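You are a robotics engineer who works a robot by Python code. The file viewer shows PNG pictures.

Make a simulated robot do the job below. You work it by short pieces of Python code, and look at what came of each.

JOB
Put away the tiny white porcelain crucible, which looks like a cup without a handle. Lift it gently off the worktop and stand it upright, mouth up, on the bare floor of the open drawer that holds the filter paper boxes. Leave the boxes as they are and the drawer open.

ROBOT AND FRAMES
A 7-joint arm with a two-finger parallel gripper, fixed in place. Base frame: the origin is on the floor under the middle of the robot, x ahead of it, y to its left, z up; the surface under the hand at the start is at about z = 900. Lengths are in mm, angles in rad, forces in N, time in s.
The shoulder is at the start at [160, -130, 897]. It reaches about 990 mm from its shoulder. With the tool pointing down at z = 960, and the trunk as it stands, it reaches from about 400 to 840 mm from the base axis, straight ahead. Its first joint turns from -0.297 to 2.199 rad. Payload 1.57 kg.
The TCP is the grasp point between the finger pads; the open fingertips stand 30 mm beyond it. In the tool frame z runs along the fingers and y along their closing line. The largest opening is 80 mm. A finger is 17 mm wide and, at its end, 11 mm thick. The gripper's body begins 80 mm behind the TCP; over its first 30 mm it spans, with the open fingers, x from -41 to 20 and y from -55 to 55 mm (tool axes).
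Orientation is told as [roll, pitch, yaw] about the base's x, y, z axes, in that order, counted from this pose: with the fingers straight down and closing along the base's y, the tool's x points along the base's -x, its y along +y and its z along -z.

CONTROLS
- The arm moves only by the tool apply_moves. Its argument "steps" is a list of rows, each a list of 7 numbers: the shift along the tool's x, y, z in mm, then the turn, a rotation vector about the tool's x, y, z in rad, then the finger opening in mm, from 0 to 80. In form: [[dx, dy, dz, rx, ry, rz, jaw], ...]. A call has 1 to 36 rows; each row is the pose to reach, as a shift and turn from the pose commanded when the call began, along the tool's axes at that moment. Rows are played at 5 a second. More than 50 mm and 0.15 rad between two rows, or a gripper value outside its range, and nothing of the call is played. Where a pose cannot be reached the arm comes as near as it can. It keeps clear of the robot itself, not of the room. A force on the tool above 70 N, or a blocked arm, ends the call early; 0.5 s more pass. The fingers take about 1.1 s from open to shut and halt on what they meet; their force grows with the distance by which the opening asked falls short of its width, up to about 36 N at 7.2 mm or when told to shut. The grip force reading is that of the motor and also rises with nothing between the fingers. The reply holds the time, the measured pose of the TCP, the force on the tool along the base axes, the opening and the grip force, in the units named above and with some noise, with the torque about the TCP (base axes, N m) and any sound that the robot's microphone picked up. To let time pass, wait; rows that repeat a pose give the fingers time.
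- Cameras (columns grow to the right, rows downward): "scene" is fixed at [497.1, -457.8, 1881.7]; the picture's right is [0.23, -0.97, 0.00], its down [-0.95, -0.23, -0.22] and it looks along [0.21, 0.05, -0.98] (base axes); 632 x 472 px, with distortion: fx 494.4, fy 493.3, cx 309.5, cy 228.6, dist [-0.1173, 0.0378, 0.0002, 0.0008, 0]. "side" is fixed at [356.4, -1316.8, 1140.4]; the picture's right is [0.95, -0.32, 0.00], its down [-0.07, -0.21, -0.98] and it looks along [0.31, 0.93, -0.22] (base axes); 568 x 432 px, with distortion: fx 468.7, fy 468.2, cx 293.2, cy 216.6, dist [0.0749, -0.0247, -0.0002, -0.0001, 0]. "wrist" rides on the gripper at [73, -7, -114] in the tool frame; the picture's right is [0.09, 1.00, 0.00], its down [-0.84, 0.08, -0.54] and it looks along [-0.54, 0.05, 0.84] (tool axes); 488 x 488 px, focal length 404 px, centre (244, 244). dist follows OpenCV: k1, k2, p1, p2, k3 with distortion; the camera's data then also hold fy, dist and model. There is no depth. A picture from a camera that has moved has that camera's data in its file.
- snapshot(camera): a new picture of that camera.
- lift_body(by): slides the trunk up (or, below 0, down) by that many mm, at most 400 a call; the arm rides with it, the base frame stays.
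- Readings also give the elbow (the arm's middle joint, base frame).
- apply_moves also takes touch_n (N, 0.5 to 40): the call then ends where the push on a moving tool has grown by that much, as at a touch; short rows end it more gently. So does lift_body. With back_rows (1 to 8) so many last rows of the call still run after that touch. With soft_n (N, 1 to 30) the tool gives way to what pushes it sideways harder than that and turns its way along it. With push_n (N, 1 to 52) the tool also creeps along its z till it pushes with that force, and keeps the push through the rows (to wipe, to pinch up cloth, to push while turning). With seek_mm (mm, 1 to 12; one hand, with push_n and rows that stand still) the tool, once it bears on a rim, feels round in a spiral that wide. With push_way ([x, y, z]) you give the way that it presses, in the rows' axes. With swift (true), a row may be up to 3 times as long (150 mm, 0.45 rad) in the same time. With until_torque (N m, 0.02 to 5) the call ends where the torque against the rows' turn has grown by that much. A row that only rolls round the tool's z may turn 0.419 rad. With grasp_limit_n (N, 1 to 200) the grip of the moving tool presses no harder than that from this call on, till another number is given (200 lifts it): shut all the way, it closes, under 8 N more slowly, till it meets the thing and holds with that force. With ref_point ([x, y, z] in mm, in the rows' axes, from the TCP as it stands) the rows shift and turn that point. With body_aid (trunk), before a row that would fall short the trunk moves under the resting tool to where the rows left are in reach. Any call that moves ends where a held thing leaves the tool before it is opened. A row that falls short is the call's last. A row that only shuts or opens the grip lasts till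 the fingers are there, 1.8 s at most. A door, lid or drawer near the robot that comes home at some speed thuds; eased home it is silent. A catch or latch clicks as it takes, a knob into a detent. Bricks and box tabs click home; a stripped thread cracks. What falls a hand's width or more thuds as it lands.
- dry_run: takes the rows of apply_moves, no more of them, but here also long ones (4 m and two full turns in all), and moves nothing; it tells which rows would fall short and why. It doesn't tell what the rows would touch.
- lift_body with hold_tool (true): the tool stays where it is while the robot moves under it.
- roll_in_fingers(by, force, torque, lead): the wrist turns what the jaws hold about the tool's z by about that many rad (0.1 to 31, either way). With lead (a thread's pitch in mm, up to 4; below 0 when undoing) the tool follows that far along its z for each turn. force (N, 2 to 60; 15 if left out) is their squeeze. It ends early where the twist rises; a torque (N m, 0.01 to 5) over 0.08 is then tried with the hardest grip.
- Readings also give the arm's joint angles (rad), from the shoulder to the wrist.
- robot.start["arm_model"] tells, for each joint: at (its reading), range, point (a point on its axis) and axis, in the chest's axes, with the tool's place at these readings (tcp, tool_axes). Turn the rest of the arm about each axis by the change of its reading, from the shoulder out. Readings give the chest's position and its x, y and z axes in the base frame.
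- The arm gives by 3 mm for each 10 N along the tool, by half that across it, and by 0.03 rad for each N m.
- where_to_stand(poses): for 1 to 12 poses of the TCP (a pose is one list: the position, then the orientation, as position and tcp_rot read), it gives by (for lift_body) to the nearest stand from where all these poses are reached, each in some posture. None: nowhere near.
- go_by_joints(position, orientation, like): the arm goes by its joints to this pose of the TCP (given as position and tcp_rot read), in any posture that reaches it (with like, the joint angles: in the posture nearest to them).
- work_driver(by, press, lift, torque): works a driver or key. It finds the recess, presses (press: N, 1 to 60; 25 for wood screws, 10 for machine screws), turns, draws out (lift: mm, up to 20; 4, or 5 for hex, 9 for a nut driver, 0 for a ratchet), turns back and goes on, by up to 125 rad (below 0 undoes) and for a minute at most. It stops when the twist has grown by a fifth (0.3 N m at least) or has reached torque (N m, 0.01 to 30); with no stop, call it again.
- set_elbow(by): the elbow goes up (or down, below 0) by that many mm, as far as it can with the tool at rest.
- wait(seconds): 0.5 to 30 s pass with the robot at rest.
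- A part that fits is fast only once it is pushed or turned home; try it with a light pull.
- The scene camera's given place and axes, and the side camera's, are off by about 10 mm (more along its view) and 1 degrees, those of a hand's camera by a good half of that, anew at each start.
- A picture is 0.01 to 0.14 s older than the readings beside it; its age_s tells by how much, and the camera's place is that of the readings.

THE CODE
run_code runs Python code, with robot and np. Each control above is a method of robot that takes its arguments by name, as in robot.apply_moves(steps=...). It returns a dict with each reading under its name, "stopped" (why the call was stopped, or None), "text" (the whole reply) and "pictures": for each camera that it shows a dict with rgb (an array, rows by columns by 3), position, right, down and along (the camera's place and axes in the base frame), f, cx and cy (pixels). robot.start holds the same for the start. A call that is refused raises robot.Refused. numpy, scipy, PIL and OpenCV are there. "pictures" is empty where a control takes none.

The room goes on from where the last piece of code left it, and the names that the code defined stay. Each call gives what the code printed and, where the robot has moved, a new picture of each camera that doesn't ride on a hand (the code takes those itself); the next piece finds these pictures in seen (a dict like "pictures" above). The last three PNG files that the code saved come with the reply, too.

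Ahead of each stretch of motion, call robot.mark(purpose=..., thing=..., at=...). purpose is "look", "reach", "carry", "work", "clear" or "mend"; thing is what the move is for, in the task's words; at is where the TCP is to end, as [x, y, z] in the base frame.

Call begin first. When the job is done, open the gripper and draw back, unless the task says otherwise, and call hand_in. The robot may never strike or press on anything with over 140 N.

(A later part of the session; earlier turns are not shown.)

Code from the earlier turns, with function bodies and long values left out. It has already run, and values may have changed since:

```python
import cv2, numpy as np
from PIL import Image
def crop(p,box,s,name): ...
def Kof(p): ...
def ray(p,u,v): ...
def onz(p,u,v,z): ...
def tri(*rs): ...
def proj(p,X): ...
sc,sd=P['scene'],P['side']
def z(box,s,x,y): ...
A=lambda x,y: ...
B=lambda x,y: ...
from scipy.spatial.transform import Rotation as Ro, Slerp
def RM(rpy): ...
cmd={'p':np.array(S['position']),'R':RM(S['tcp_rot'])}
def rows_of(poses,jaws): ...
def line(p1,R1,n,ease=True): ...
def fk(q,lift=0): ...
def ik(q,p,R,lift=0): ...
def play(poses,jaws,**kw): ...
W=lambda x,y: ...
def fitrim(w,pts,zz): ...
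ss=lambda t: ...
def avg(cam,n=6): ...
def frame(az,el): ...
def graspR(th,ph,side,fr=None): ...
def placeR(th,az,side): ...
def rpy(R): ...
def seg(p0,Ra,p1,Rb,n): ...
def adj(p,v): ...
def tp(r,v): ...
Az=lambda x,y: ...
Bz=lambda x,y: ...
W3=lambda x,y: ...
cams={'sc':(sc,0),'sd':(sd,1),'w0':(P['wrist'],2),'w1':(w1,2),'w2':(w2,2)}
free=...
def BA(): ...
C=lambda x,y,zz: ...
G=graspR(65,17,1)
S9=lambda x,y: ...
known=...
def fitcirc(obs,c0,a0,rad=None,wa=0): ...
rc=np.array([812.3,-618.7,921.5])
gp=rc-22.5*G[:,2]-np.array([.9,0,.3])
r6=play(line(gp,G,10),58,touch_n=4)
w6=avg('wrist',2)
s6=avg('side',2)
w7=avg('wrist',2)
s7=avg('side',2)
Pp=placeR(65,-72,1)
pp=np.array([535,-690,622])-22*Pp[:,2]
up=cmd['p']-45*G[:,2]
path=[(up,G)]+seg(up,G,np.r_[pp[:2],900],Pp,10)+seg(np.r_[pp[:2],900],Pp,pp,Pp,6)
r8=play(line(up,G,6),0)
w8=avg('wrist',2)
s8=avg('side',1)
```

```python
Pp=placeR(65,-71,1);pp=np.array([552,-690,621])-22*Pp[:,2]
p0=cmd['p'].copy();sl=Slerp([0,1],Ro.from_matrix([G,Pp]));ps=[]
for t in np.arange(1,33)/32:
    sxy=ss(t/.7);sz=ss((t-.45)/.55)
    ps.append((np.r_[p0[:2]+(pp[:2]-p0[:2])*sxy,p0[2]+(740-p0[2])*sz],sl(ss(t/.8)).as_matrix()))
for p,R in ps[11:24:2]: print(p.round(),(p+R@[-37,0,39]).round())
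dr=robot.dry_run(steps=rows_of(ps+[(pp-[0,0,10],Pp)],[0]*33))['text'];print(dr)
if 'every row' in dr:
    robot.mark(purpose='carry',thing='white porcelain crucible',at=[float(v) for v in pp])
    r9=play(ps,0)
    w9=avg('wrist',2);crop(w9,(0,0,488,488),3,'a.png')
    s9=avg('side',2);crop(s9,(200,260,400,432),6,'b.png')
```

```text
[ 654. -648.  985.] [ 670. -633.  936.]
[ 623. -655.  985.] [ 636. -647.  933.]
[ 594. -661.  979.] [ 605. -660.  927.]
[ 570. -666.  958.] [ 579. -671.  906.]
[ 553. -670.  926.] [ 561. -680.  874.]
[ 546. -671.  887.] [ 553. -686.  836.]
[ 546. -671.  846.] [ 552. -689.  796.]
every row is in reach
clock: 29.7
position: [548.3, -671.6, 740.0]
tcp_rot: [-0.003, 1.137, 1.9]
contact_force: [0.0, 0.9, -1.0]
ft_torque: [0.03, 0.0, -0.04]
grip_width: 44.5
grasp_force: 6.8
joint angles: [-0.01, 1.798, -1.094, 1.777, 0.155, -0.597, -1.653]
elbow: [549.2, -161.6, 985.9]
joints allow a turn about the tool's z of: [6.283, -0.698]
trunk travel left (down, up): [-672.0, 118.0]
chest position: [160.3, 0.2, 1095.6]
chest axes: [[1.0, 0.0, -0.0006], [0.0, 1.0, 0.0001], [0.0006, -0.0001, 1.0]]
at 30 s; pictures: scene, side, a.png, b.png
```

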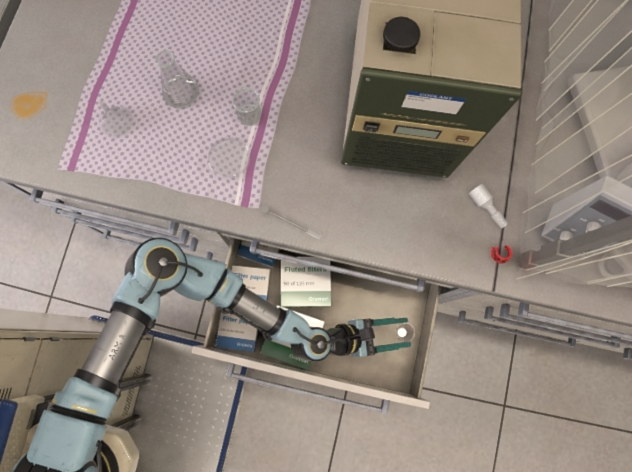

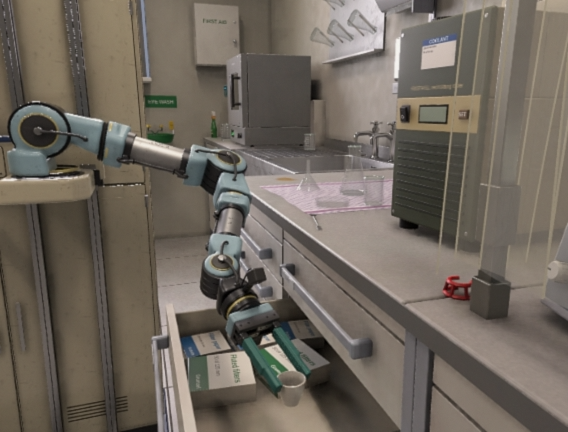

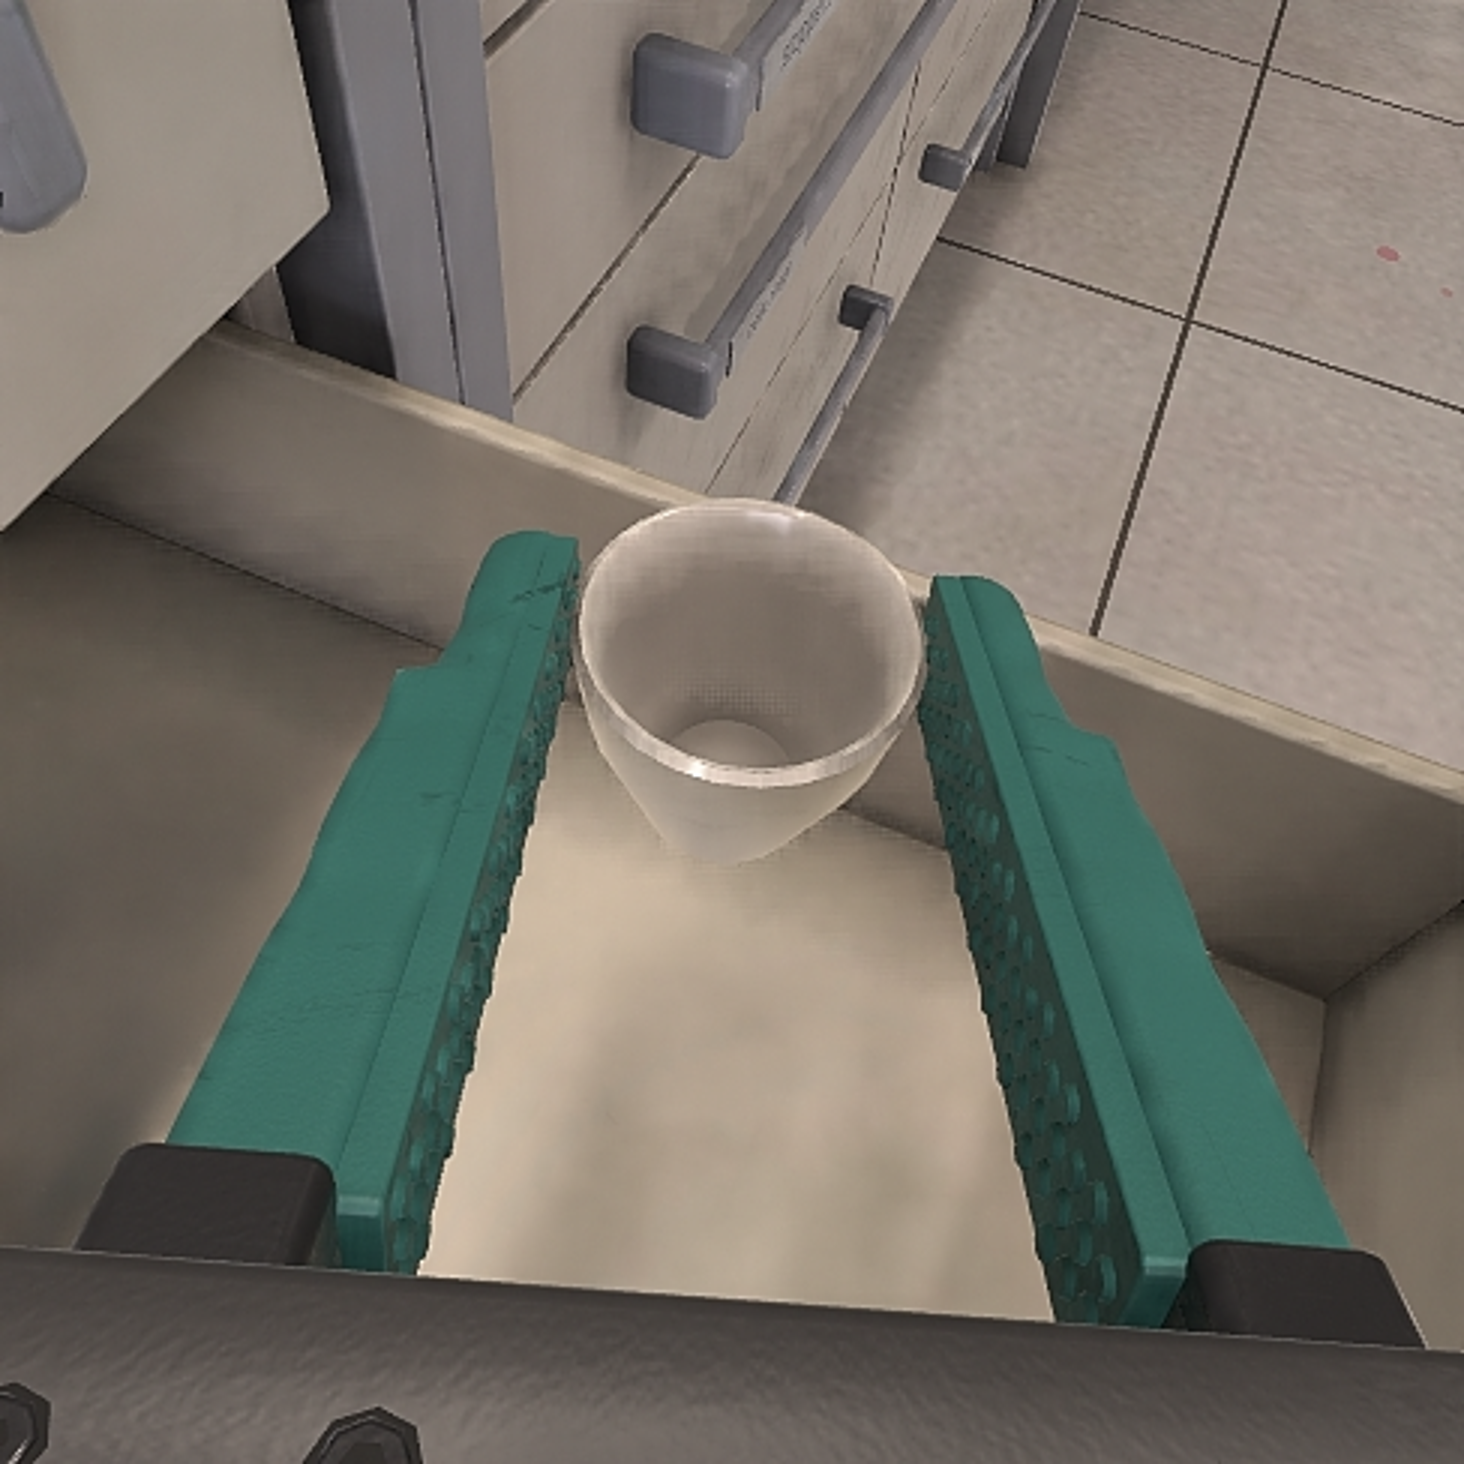

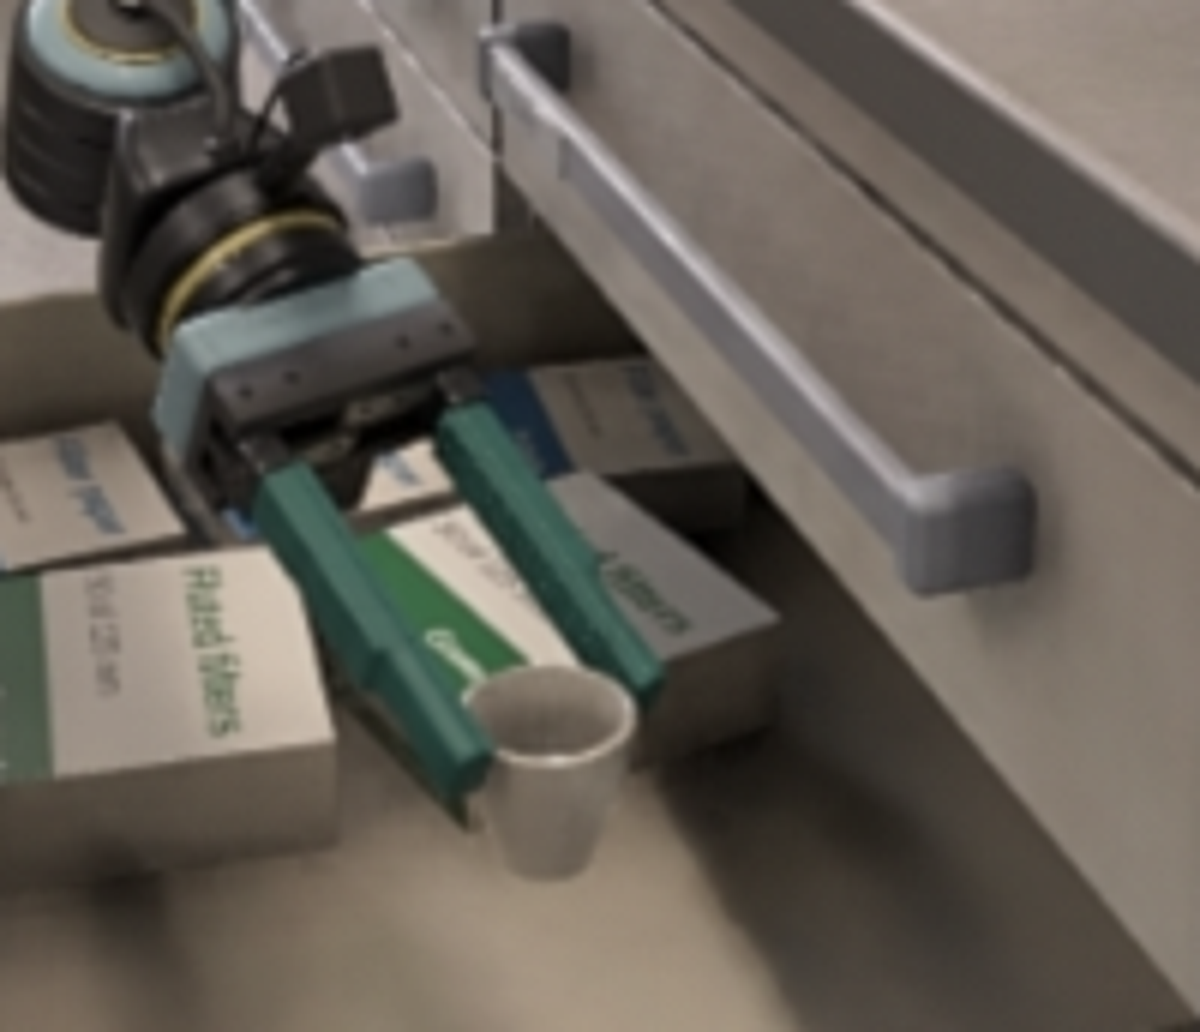

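```python
S6=lambda x,y:z((200,260),6,x,y)
cams['w9']=(w9,2)
free['rim9']=[('sd',S6(548,714)),('w9',W3(752,625))]
free['corner']=[('sc',Az(920,735)),('w9',W3(1326,1001))]
known+=[('sd',tp(r9,[0,27.5,30]),S6(468,775),.7),('sd',tp(r9,[0,-27.5,30]),S6(645,688),.7)]
V,PTS=BA();print({k:PTS[k] for k in('rim','rim9','corner','box1a','box2')})
scA,sdA,wA=adj(sc,V[0]),adj(sd,V[1]),adj(w9,V[2])
for n,uv in (('box1a',Bz(463,682)),('box2',Bz(553,673))): print('floor',tri(ray(sdA,*uv),(PTS[n],np.array([0,0,1.]))))
print('wall foot',onz(wA,*W3(50,493),580),onz(wA,*W3(1326,1001),580))
W5=lambda x,y:z((130,130),5,x,y)
rim9=[W3(*p) for p in [(578,620),(598,562),(660,513),(745,497),(830,517),(897,570),(925,645),(900,712),(840,755),(760,773),(680,755),(608,697)]]
x,e=fitcirc([(wA,rim9)],PTS['rim9'],[0.3,1.5],rad=22.5);print(x[:3],frame(x[3],x[4])[0]*57.3,e)
print('axis in side',(proj(sdA,[PTS['rim9'],PTS['rim9']-[0,0,40]])-[200,260]+.5)*6)
print('lowest body',min((pp+Pp@[-41,sy,-80])[2] for sy in(-55,55)),pp+Pp@[-41,0,-80],pp+Pp@[-65,0,-180],pp+Pp@[-45,0,-140])
```

```text
[[  2.14   2.55 -20.76]
 [  0.46   1.95  -7.51]
 [ -1.11  -0.34   4.07]] [[-0.29  0.76  0.23]
 [-0.01 -0.49 -0.13]
 [ 0.25 -0.25 -0.84]] rms 0.6932878472177421 2.9397956296811247
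{'rim': array([ 776.61, -683.31,  939.37]), 'rim9': array([ 555.45, -694.11,  732.15]), 'corner': array([ 412.42, -765.62,  575.9 ]), 'box1a': array([ 542.16, -504.15,  612.95]), 'box2': array([ 586.14, -511.37,  615.13])}
floor (array([ 541.9, -504.1,  576.5]), [0.2, 0.2])
floor (array([ 586.1, -511.4,  576.8]), [0.0, 0.0])
wall foot [ 784.17 -764.11  580.  ] [ 414.24 -763.32  580.  ]
[ 556.31 -698.04  727.34] [ 0.28 -0.68 57.3 ] 0.4012865955442099
axis in side [[549.08 714.31]
 [549.15 853.99]]
lowest body 626.9484434290487 [ 516.26 -586.21  626.95] [ 483.45 -490.93  647.46] [ 498.01 -533.2   648.68]
at 30 s; pictures: none, as the robot has not moved
```

```python
robot.mark(purpose='carry',thing='white porcelain crucible',at=[float(pp[0]),float(pp[1]),627.])
r10=play(line(np.r_[pp[:2],637],Pp,10),0)
if not r10['stopped'] and abs(r10['contact_force'][2])<3:
    r11=play(line(np.r_[pp[:2],618],Pp,22,False),0,touch_n=2)
w11=avg('wrist',2);crop(w11,(0,0,488,488),3,'a.png')
s11=avg('side',1);crop(s11,(160,260,360,432),5,'b.png')
```

```text
clock: 32.0
position: [549.3, -671.1, 638.6]
tcp_rot: [-0.003, 1.137, 1.898]
contact_force: [-0.7, 0.3, -0.1]
ft_torque: [0.01, 0.04, 0.02]
grip_width: 44.5
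grasp_force: 6.6
joint angles: [-0.002, 2.023, -1.077, 1.553, 0.405, -0.492, -1.714]
elbow: [513.7, -162.9, 905.2]
joints allow a turn about the tool's z of: [6.283, 0.0]
trunk travel left (down, up): [-672.0, 118.0]
chest position: [160.0, 0.4, 1097.8]
chest axes: [[1.0, 0.0, -0.0006], [0.0, 1.0, 0.0001], [0.0006, -0.0001, 1.0]]
clock: 36.0
position: [548.1, -671.0, 624.3]
tcp_rot: [-0.003, 1.137, 1.9]
contact_force: [-0.3, 0.0, -0.2]
ft_torque: [0.03, -0.01, 0.01]
grip_width: 44.5
grasp_force: 6.9
joint angles: [0.021, 2.019, -1.047, 1.524, 0.466, -0.496, -1.799]
elbow: [518.1, -170.0, 903.8]
joints allow a turn about the tool's z of: [6.283, 0.0]
trunk travel left (down, up): [-672.0, 118.0]
chest position: [161.0, 0.2, 1095.0]
chest axes: [[1.0, 0.0, -0.0006], [0.0, 1.0, 0.0002], [0.0006, -0.0002, 1.0]]
stopped in row 17: the force on the tool changed by as much as was asked; the commanded pose now lies on the row's line, as far along as the tool got
at 36 s; pictures: scene, side, a.png, b.png
```

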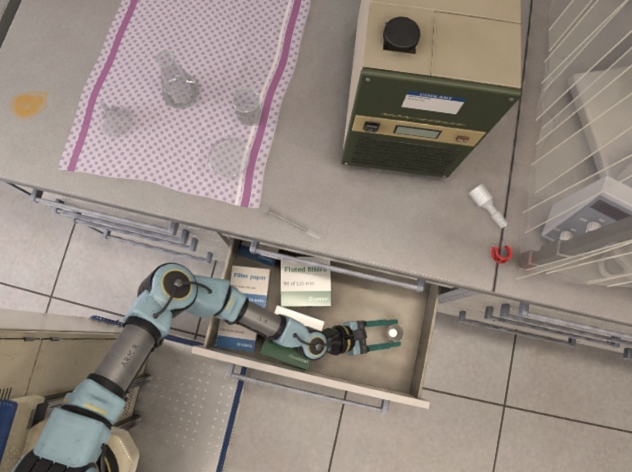

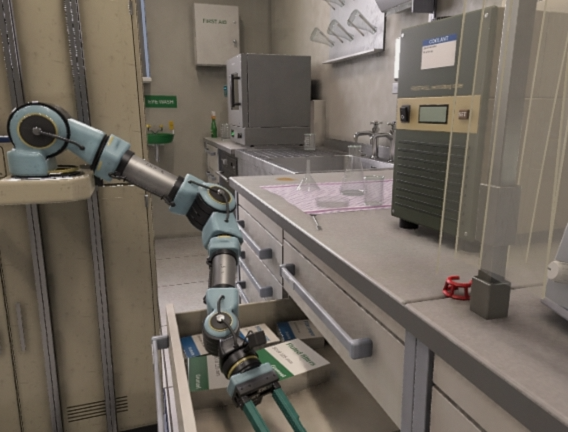

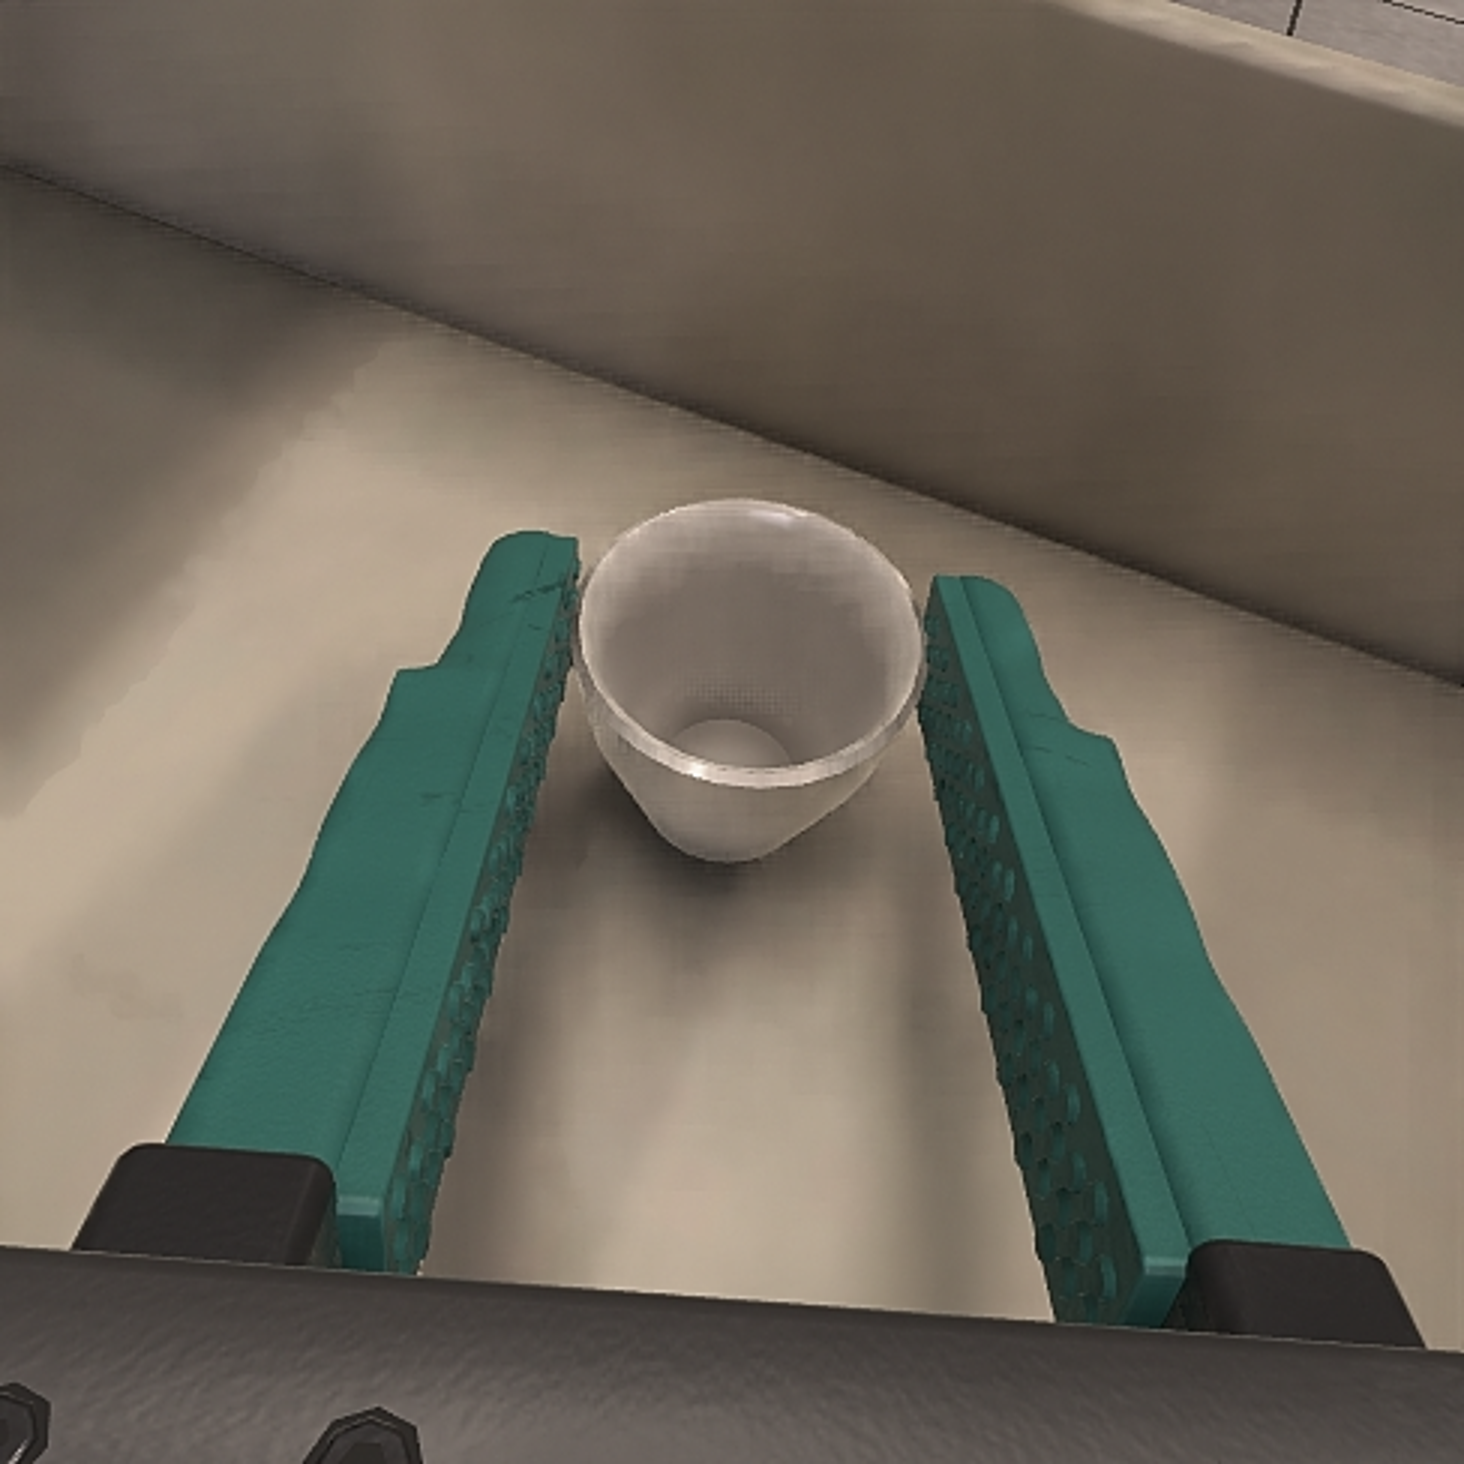

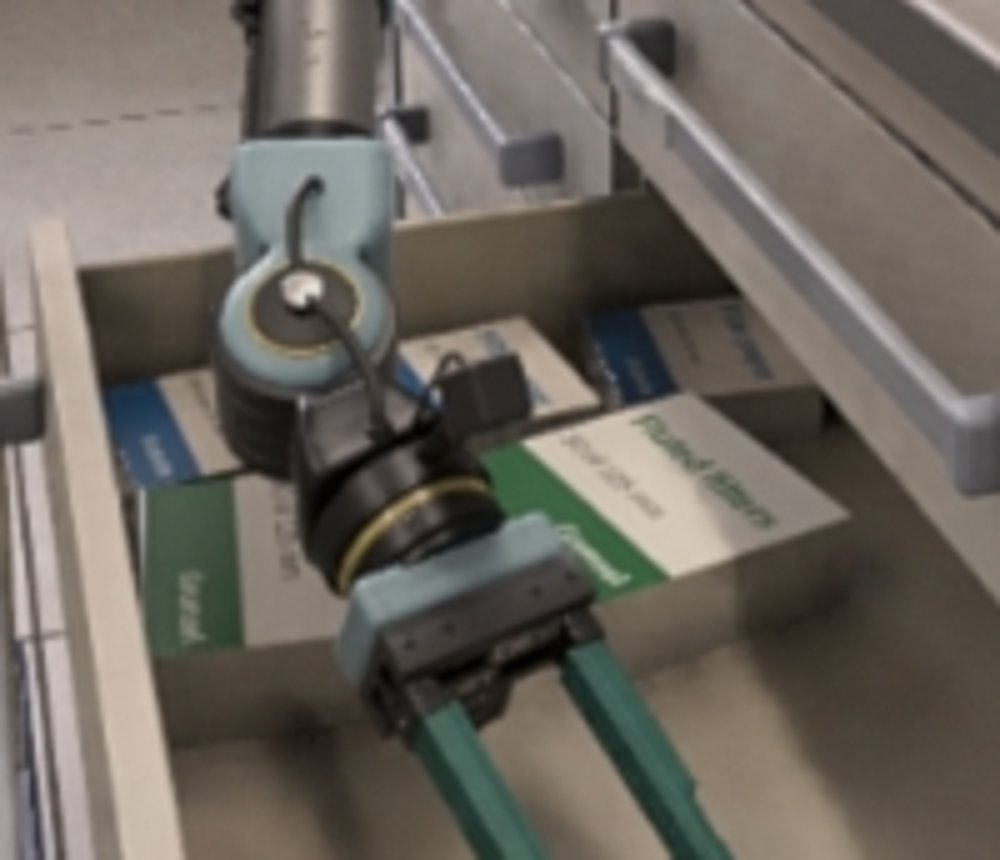

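```python
wB=adj(w11,V[2])
for zz in (570,573,576,579):
    print(zz,onz(wA,*W3(50,493),zz)[:2],onz(wA,*W3(1326,1001),zz)[:2],onz(wB,*W3(0,163),zz)[:2],onz(wB,*W3(1463,686),zz)[:2])
print('rim z',PTS['rim9'][2]-(740-624.3))
print('height', tri(ray(sdA,*S6(547,857)),(PTS['rim9'],np.array([0,0,1.]))))
print(robot.dry_run(steps=rows_of(line(cmd['p']+[-15,35,260],Pp,10),[75]*10))['text'])
```

```text
570 [ 793.41 -770.01] [ 409.9  -769.19] [ 753.89 -770.47] [ 444.36 -768.63]
573 [ 790.64 -768.24] [ 411.21 -767.43] [ 749.89 -767.42] [ 445.95 -765.61]
576 [ 787.87 -766.47] [ 412.51 -765.67] [ 745.88 -764.36] [ 447.55 -762.59]
579 [ 785.1 -764.7] [ 413.81 -763.91] [ 741.88 -761.31] [ 449.14 -759.57]
rim z 616.4525135885319
height (array([ 555.2, -694. ,  691.2]), [0.2, 0.2])
every row is in reach
at 36 s; pictures: scene, side
```

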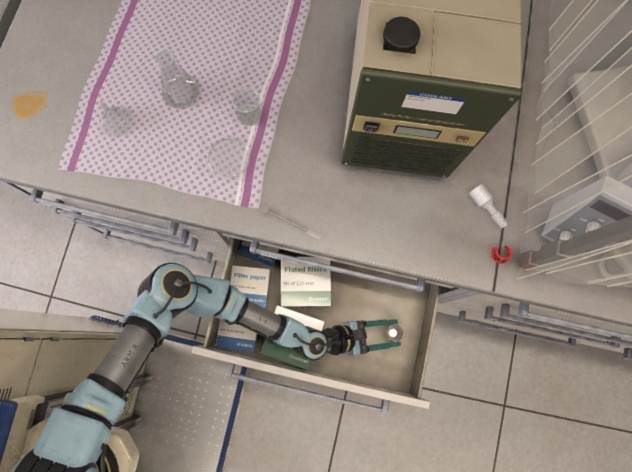

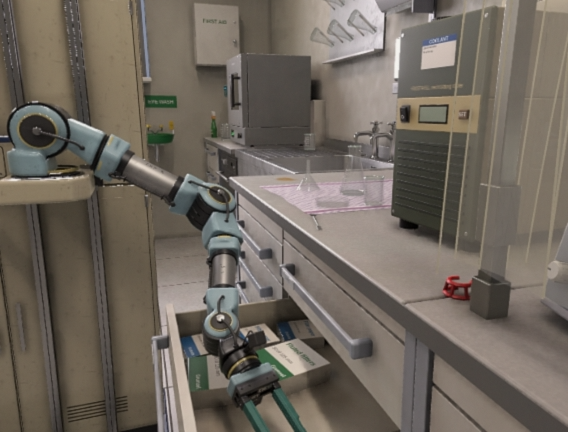

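```python
endp=cmd['p']+[-15,35,260]
robot.mark(purpose='clear',thing='white porcelain crucible',at=[float(v) for v in endp])
r12=play([(cmd['p'],cmd['R'])],76)
w12=avg('wrist',2);crop(w12,(0,0,488,488),2,'a.png')
```

```text
clock: 36.8
position: [547.0, -671.3, 624.4]
tcp_rot: [-0.003, 1.136, 1.9]
contact_force: [0.7, -0.2, 0.4]
mean force: [0.02, 0.09, -0.28]
ft_torque: [0.0, -0.01, 0.01]
grip_width: 75.9
grasp_force: 0.0
joint angles: [0.021, 2.019, -1.047, 1.525, 0.464, -0.497, -1.799]
elbow: [518.1, -170.0, 903.8]
joints allow a turn about the tool's z of: [6.283, 0.0]
trunk travel left (down, up): [-672.0, 118.0]
chest position: [161.0, 0.2, 1095.0]
chest axes: [[1.0, 0.0, -0.0006], [0.0, 1.0, 0.0001], [0.0006, -0.0001, 1.0]]
at 37 s; pictures: scene, side, a.png
```

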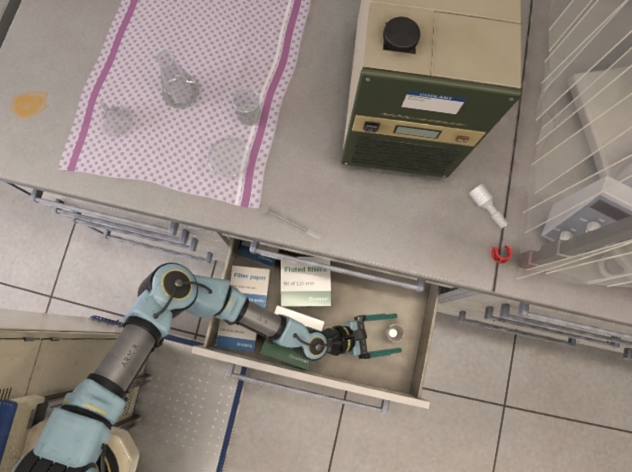

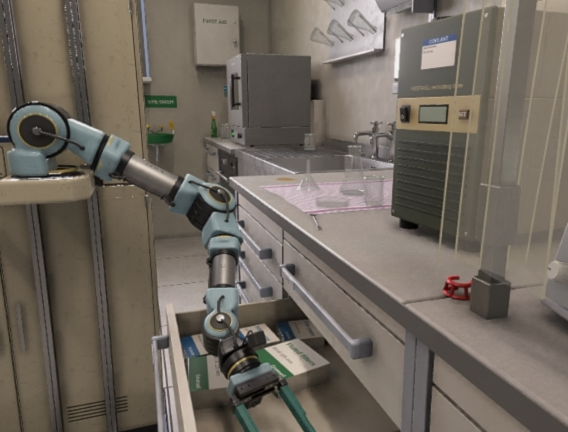

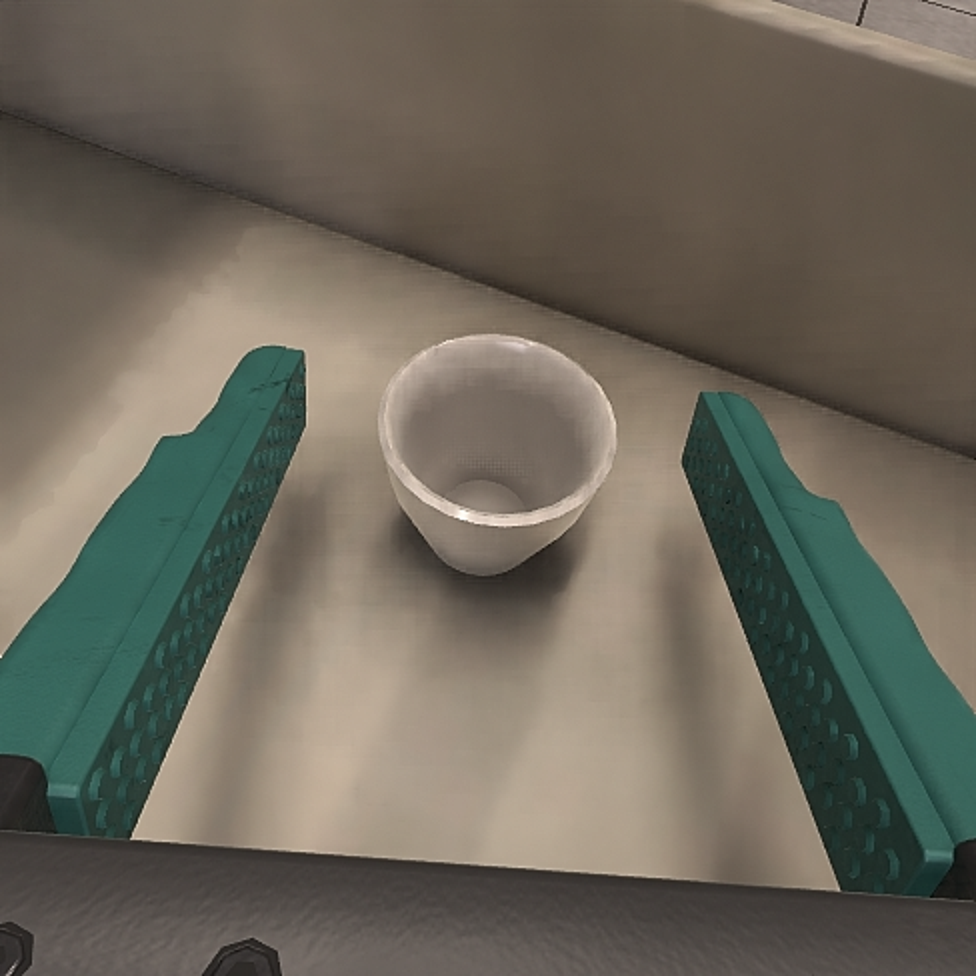

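```python
endp=cmd['p']+[-28,80,230]
robot.mark(purpose='clear',thing='white porcelain crucible',at=[float(v) for v in endp])
ps=line(endp,cmd['R'],12)
dr=robot.dry_run(steps=rows_of(ps,[76]*12))['text'];print(dr)
if 'every row' in dr:
    r13=play(ps,76)
    w13=avg('wrist',2);crop(w13,(0,0,488,488),2,'a.png')
    sc13=avg('scene',2);crop(sc13,(180,210,480,430),4,'b.png')
    Image.fromarray(np.clip(np.abs(sc13['rgb'].astype(int)-sc['rgb'])*3,0,255).astype(np.uint8)).resize((1264,944)).save('c.png')
```

```text
every row is in reach
clock: 39.7
position: [519.9, -591.8, 855.2]
tcp_rot: [-0.002, 1.135, 1.9]
contact_force: [0.6, 0.2, 0.1]
ft_torque: [0.02, 0.02, 0.01]
grip_width: 75.9
grasp_force: 0.1
joint angles: [-0.145, 1.454, -1.054, 2.173, 0.091, -0.724, -1.829]
elbow: [562.4, -104.7, 1122.3]
joints allow a turn about the tool's z of: [6.283, -1.571]
trunk travel left (down, up): [-672.0, 118.0]
chest position: [160.2, -0.2, 1097.3]
chest axes: [[1.0, 0.0, -0.0006], [0.0, 1.0, 0.0], [0.0006, 0.0, 1.0]]
at 40 s; pictures: scene, side, a.png, b.png, c.png
```

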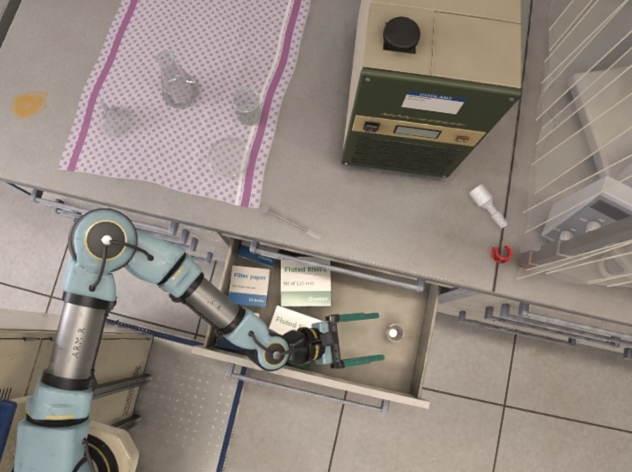

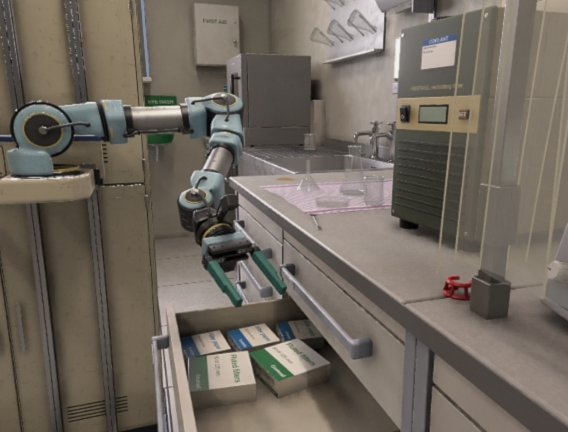

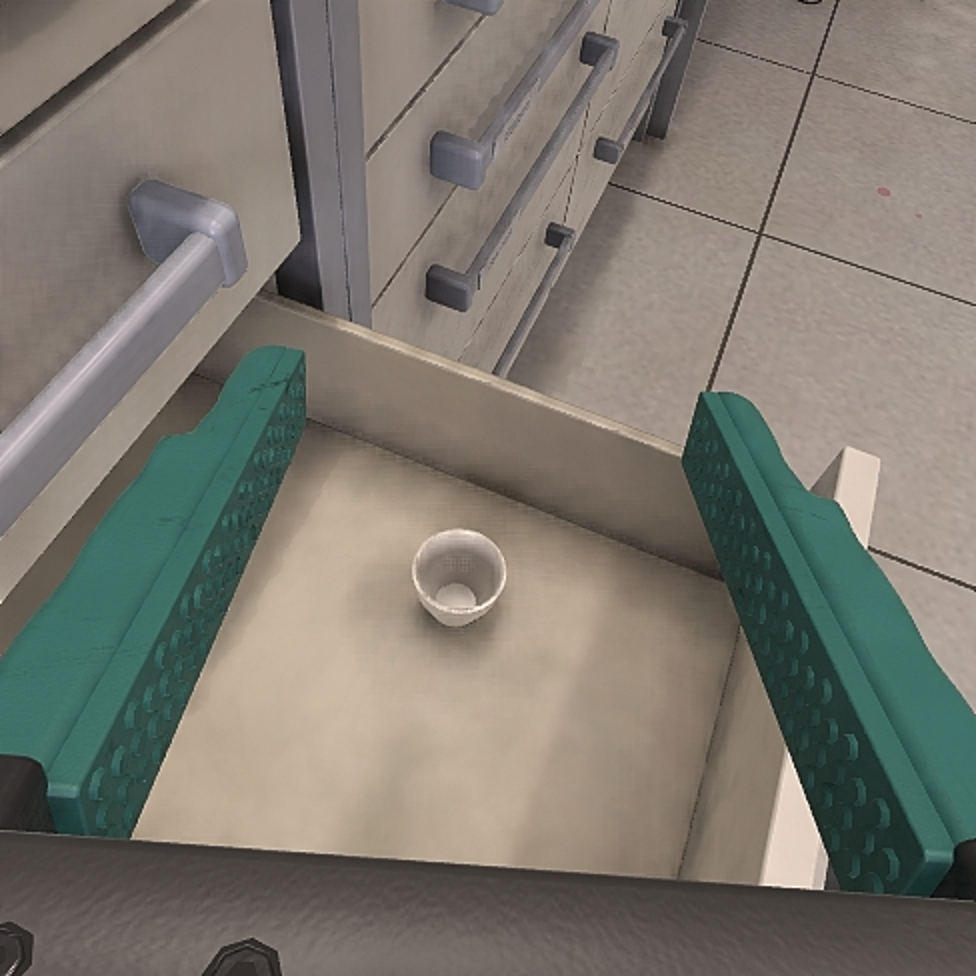

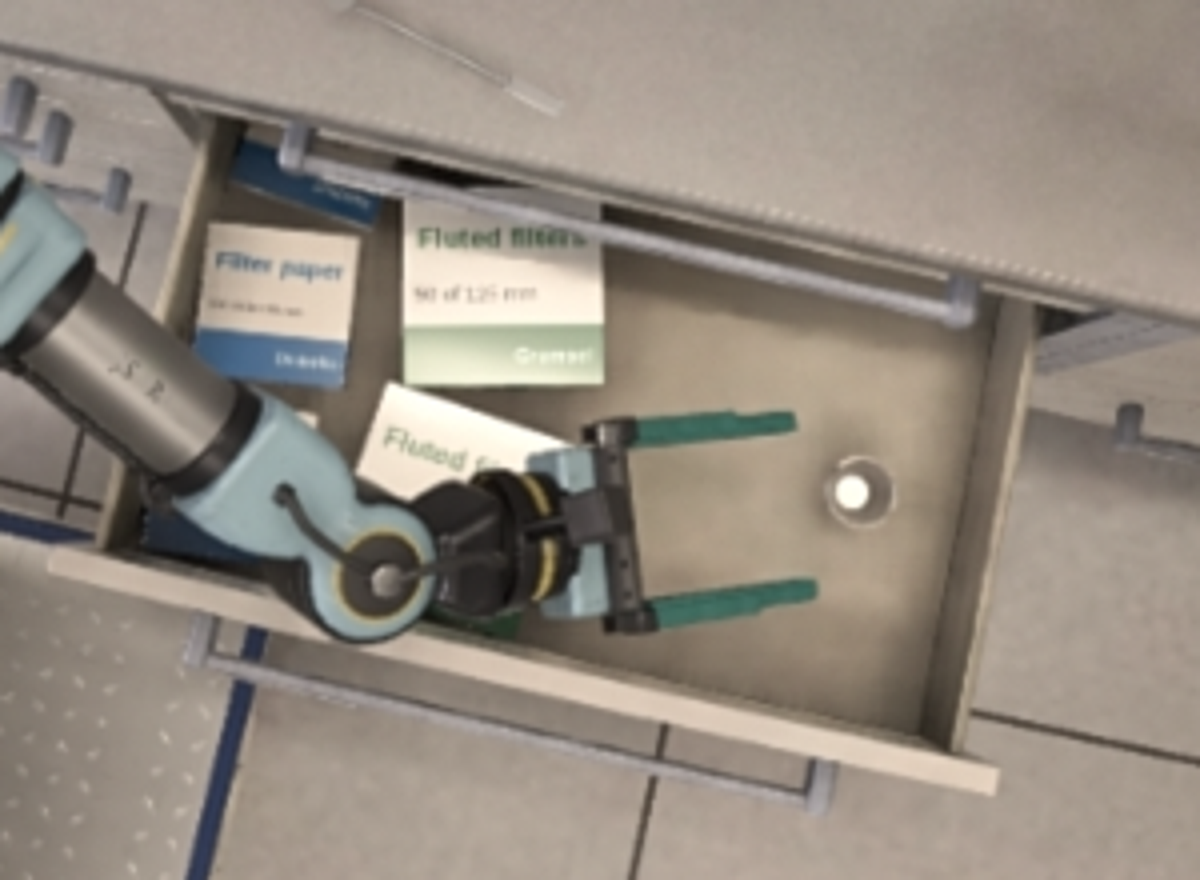

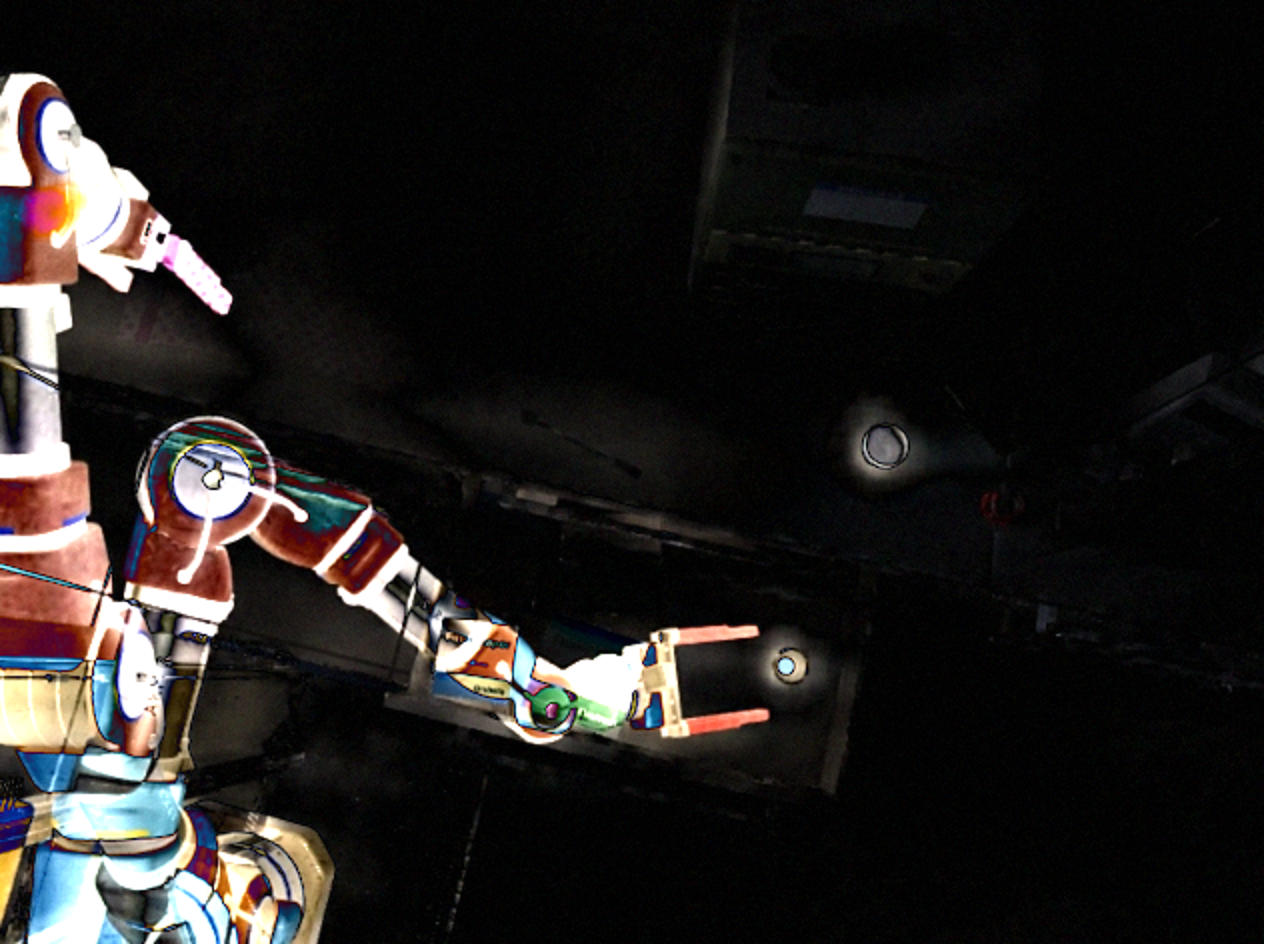

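Request:
hand_in()

```text
Handed in.
```

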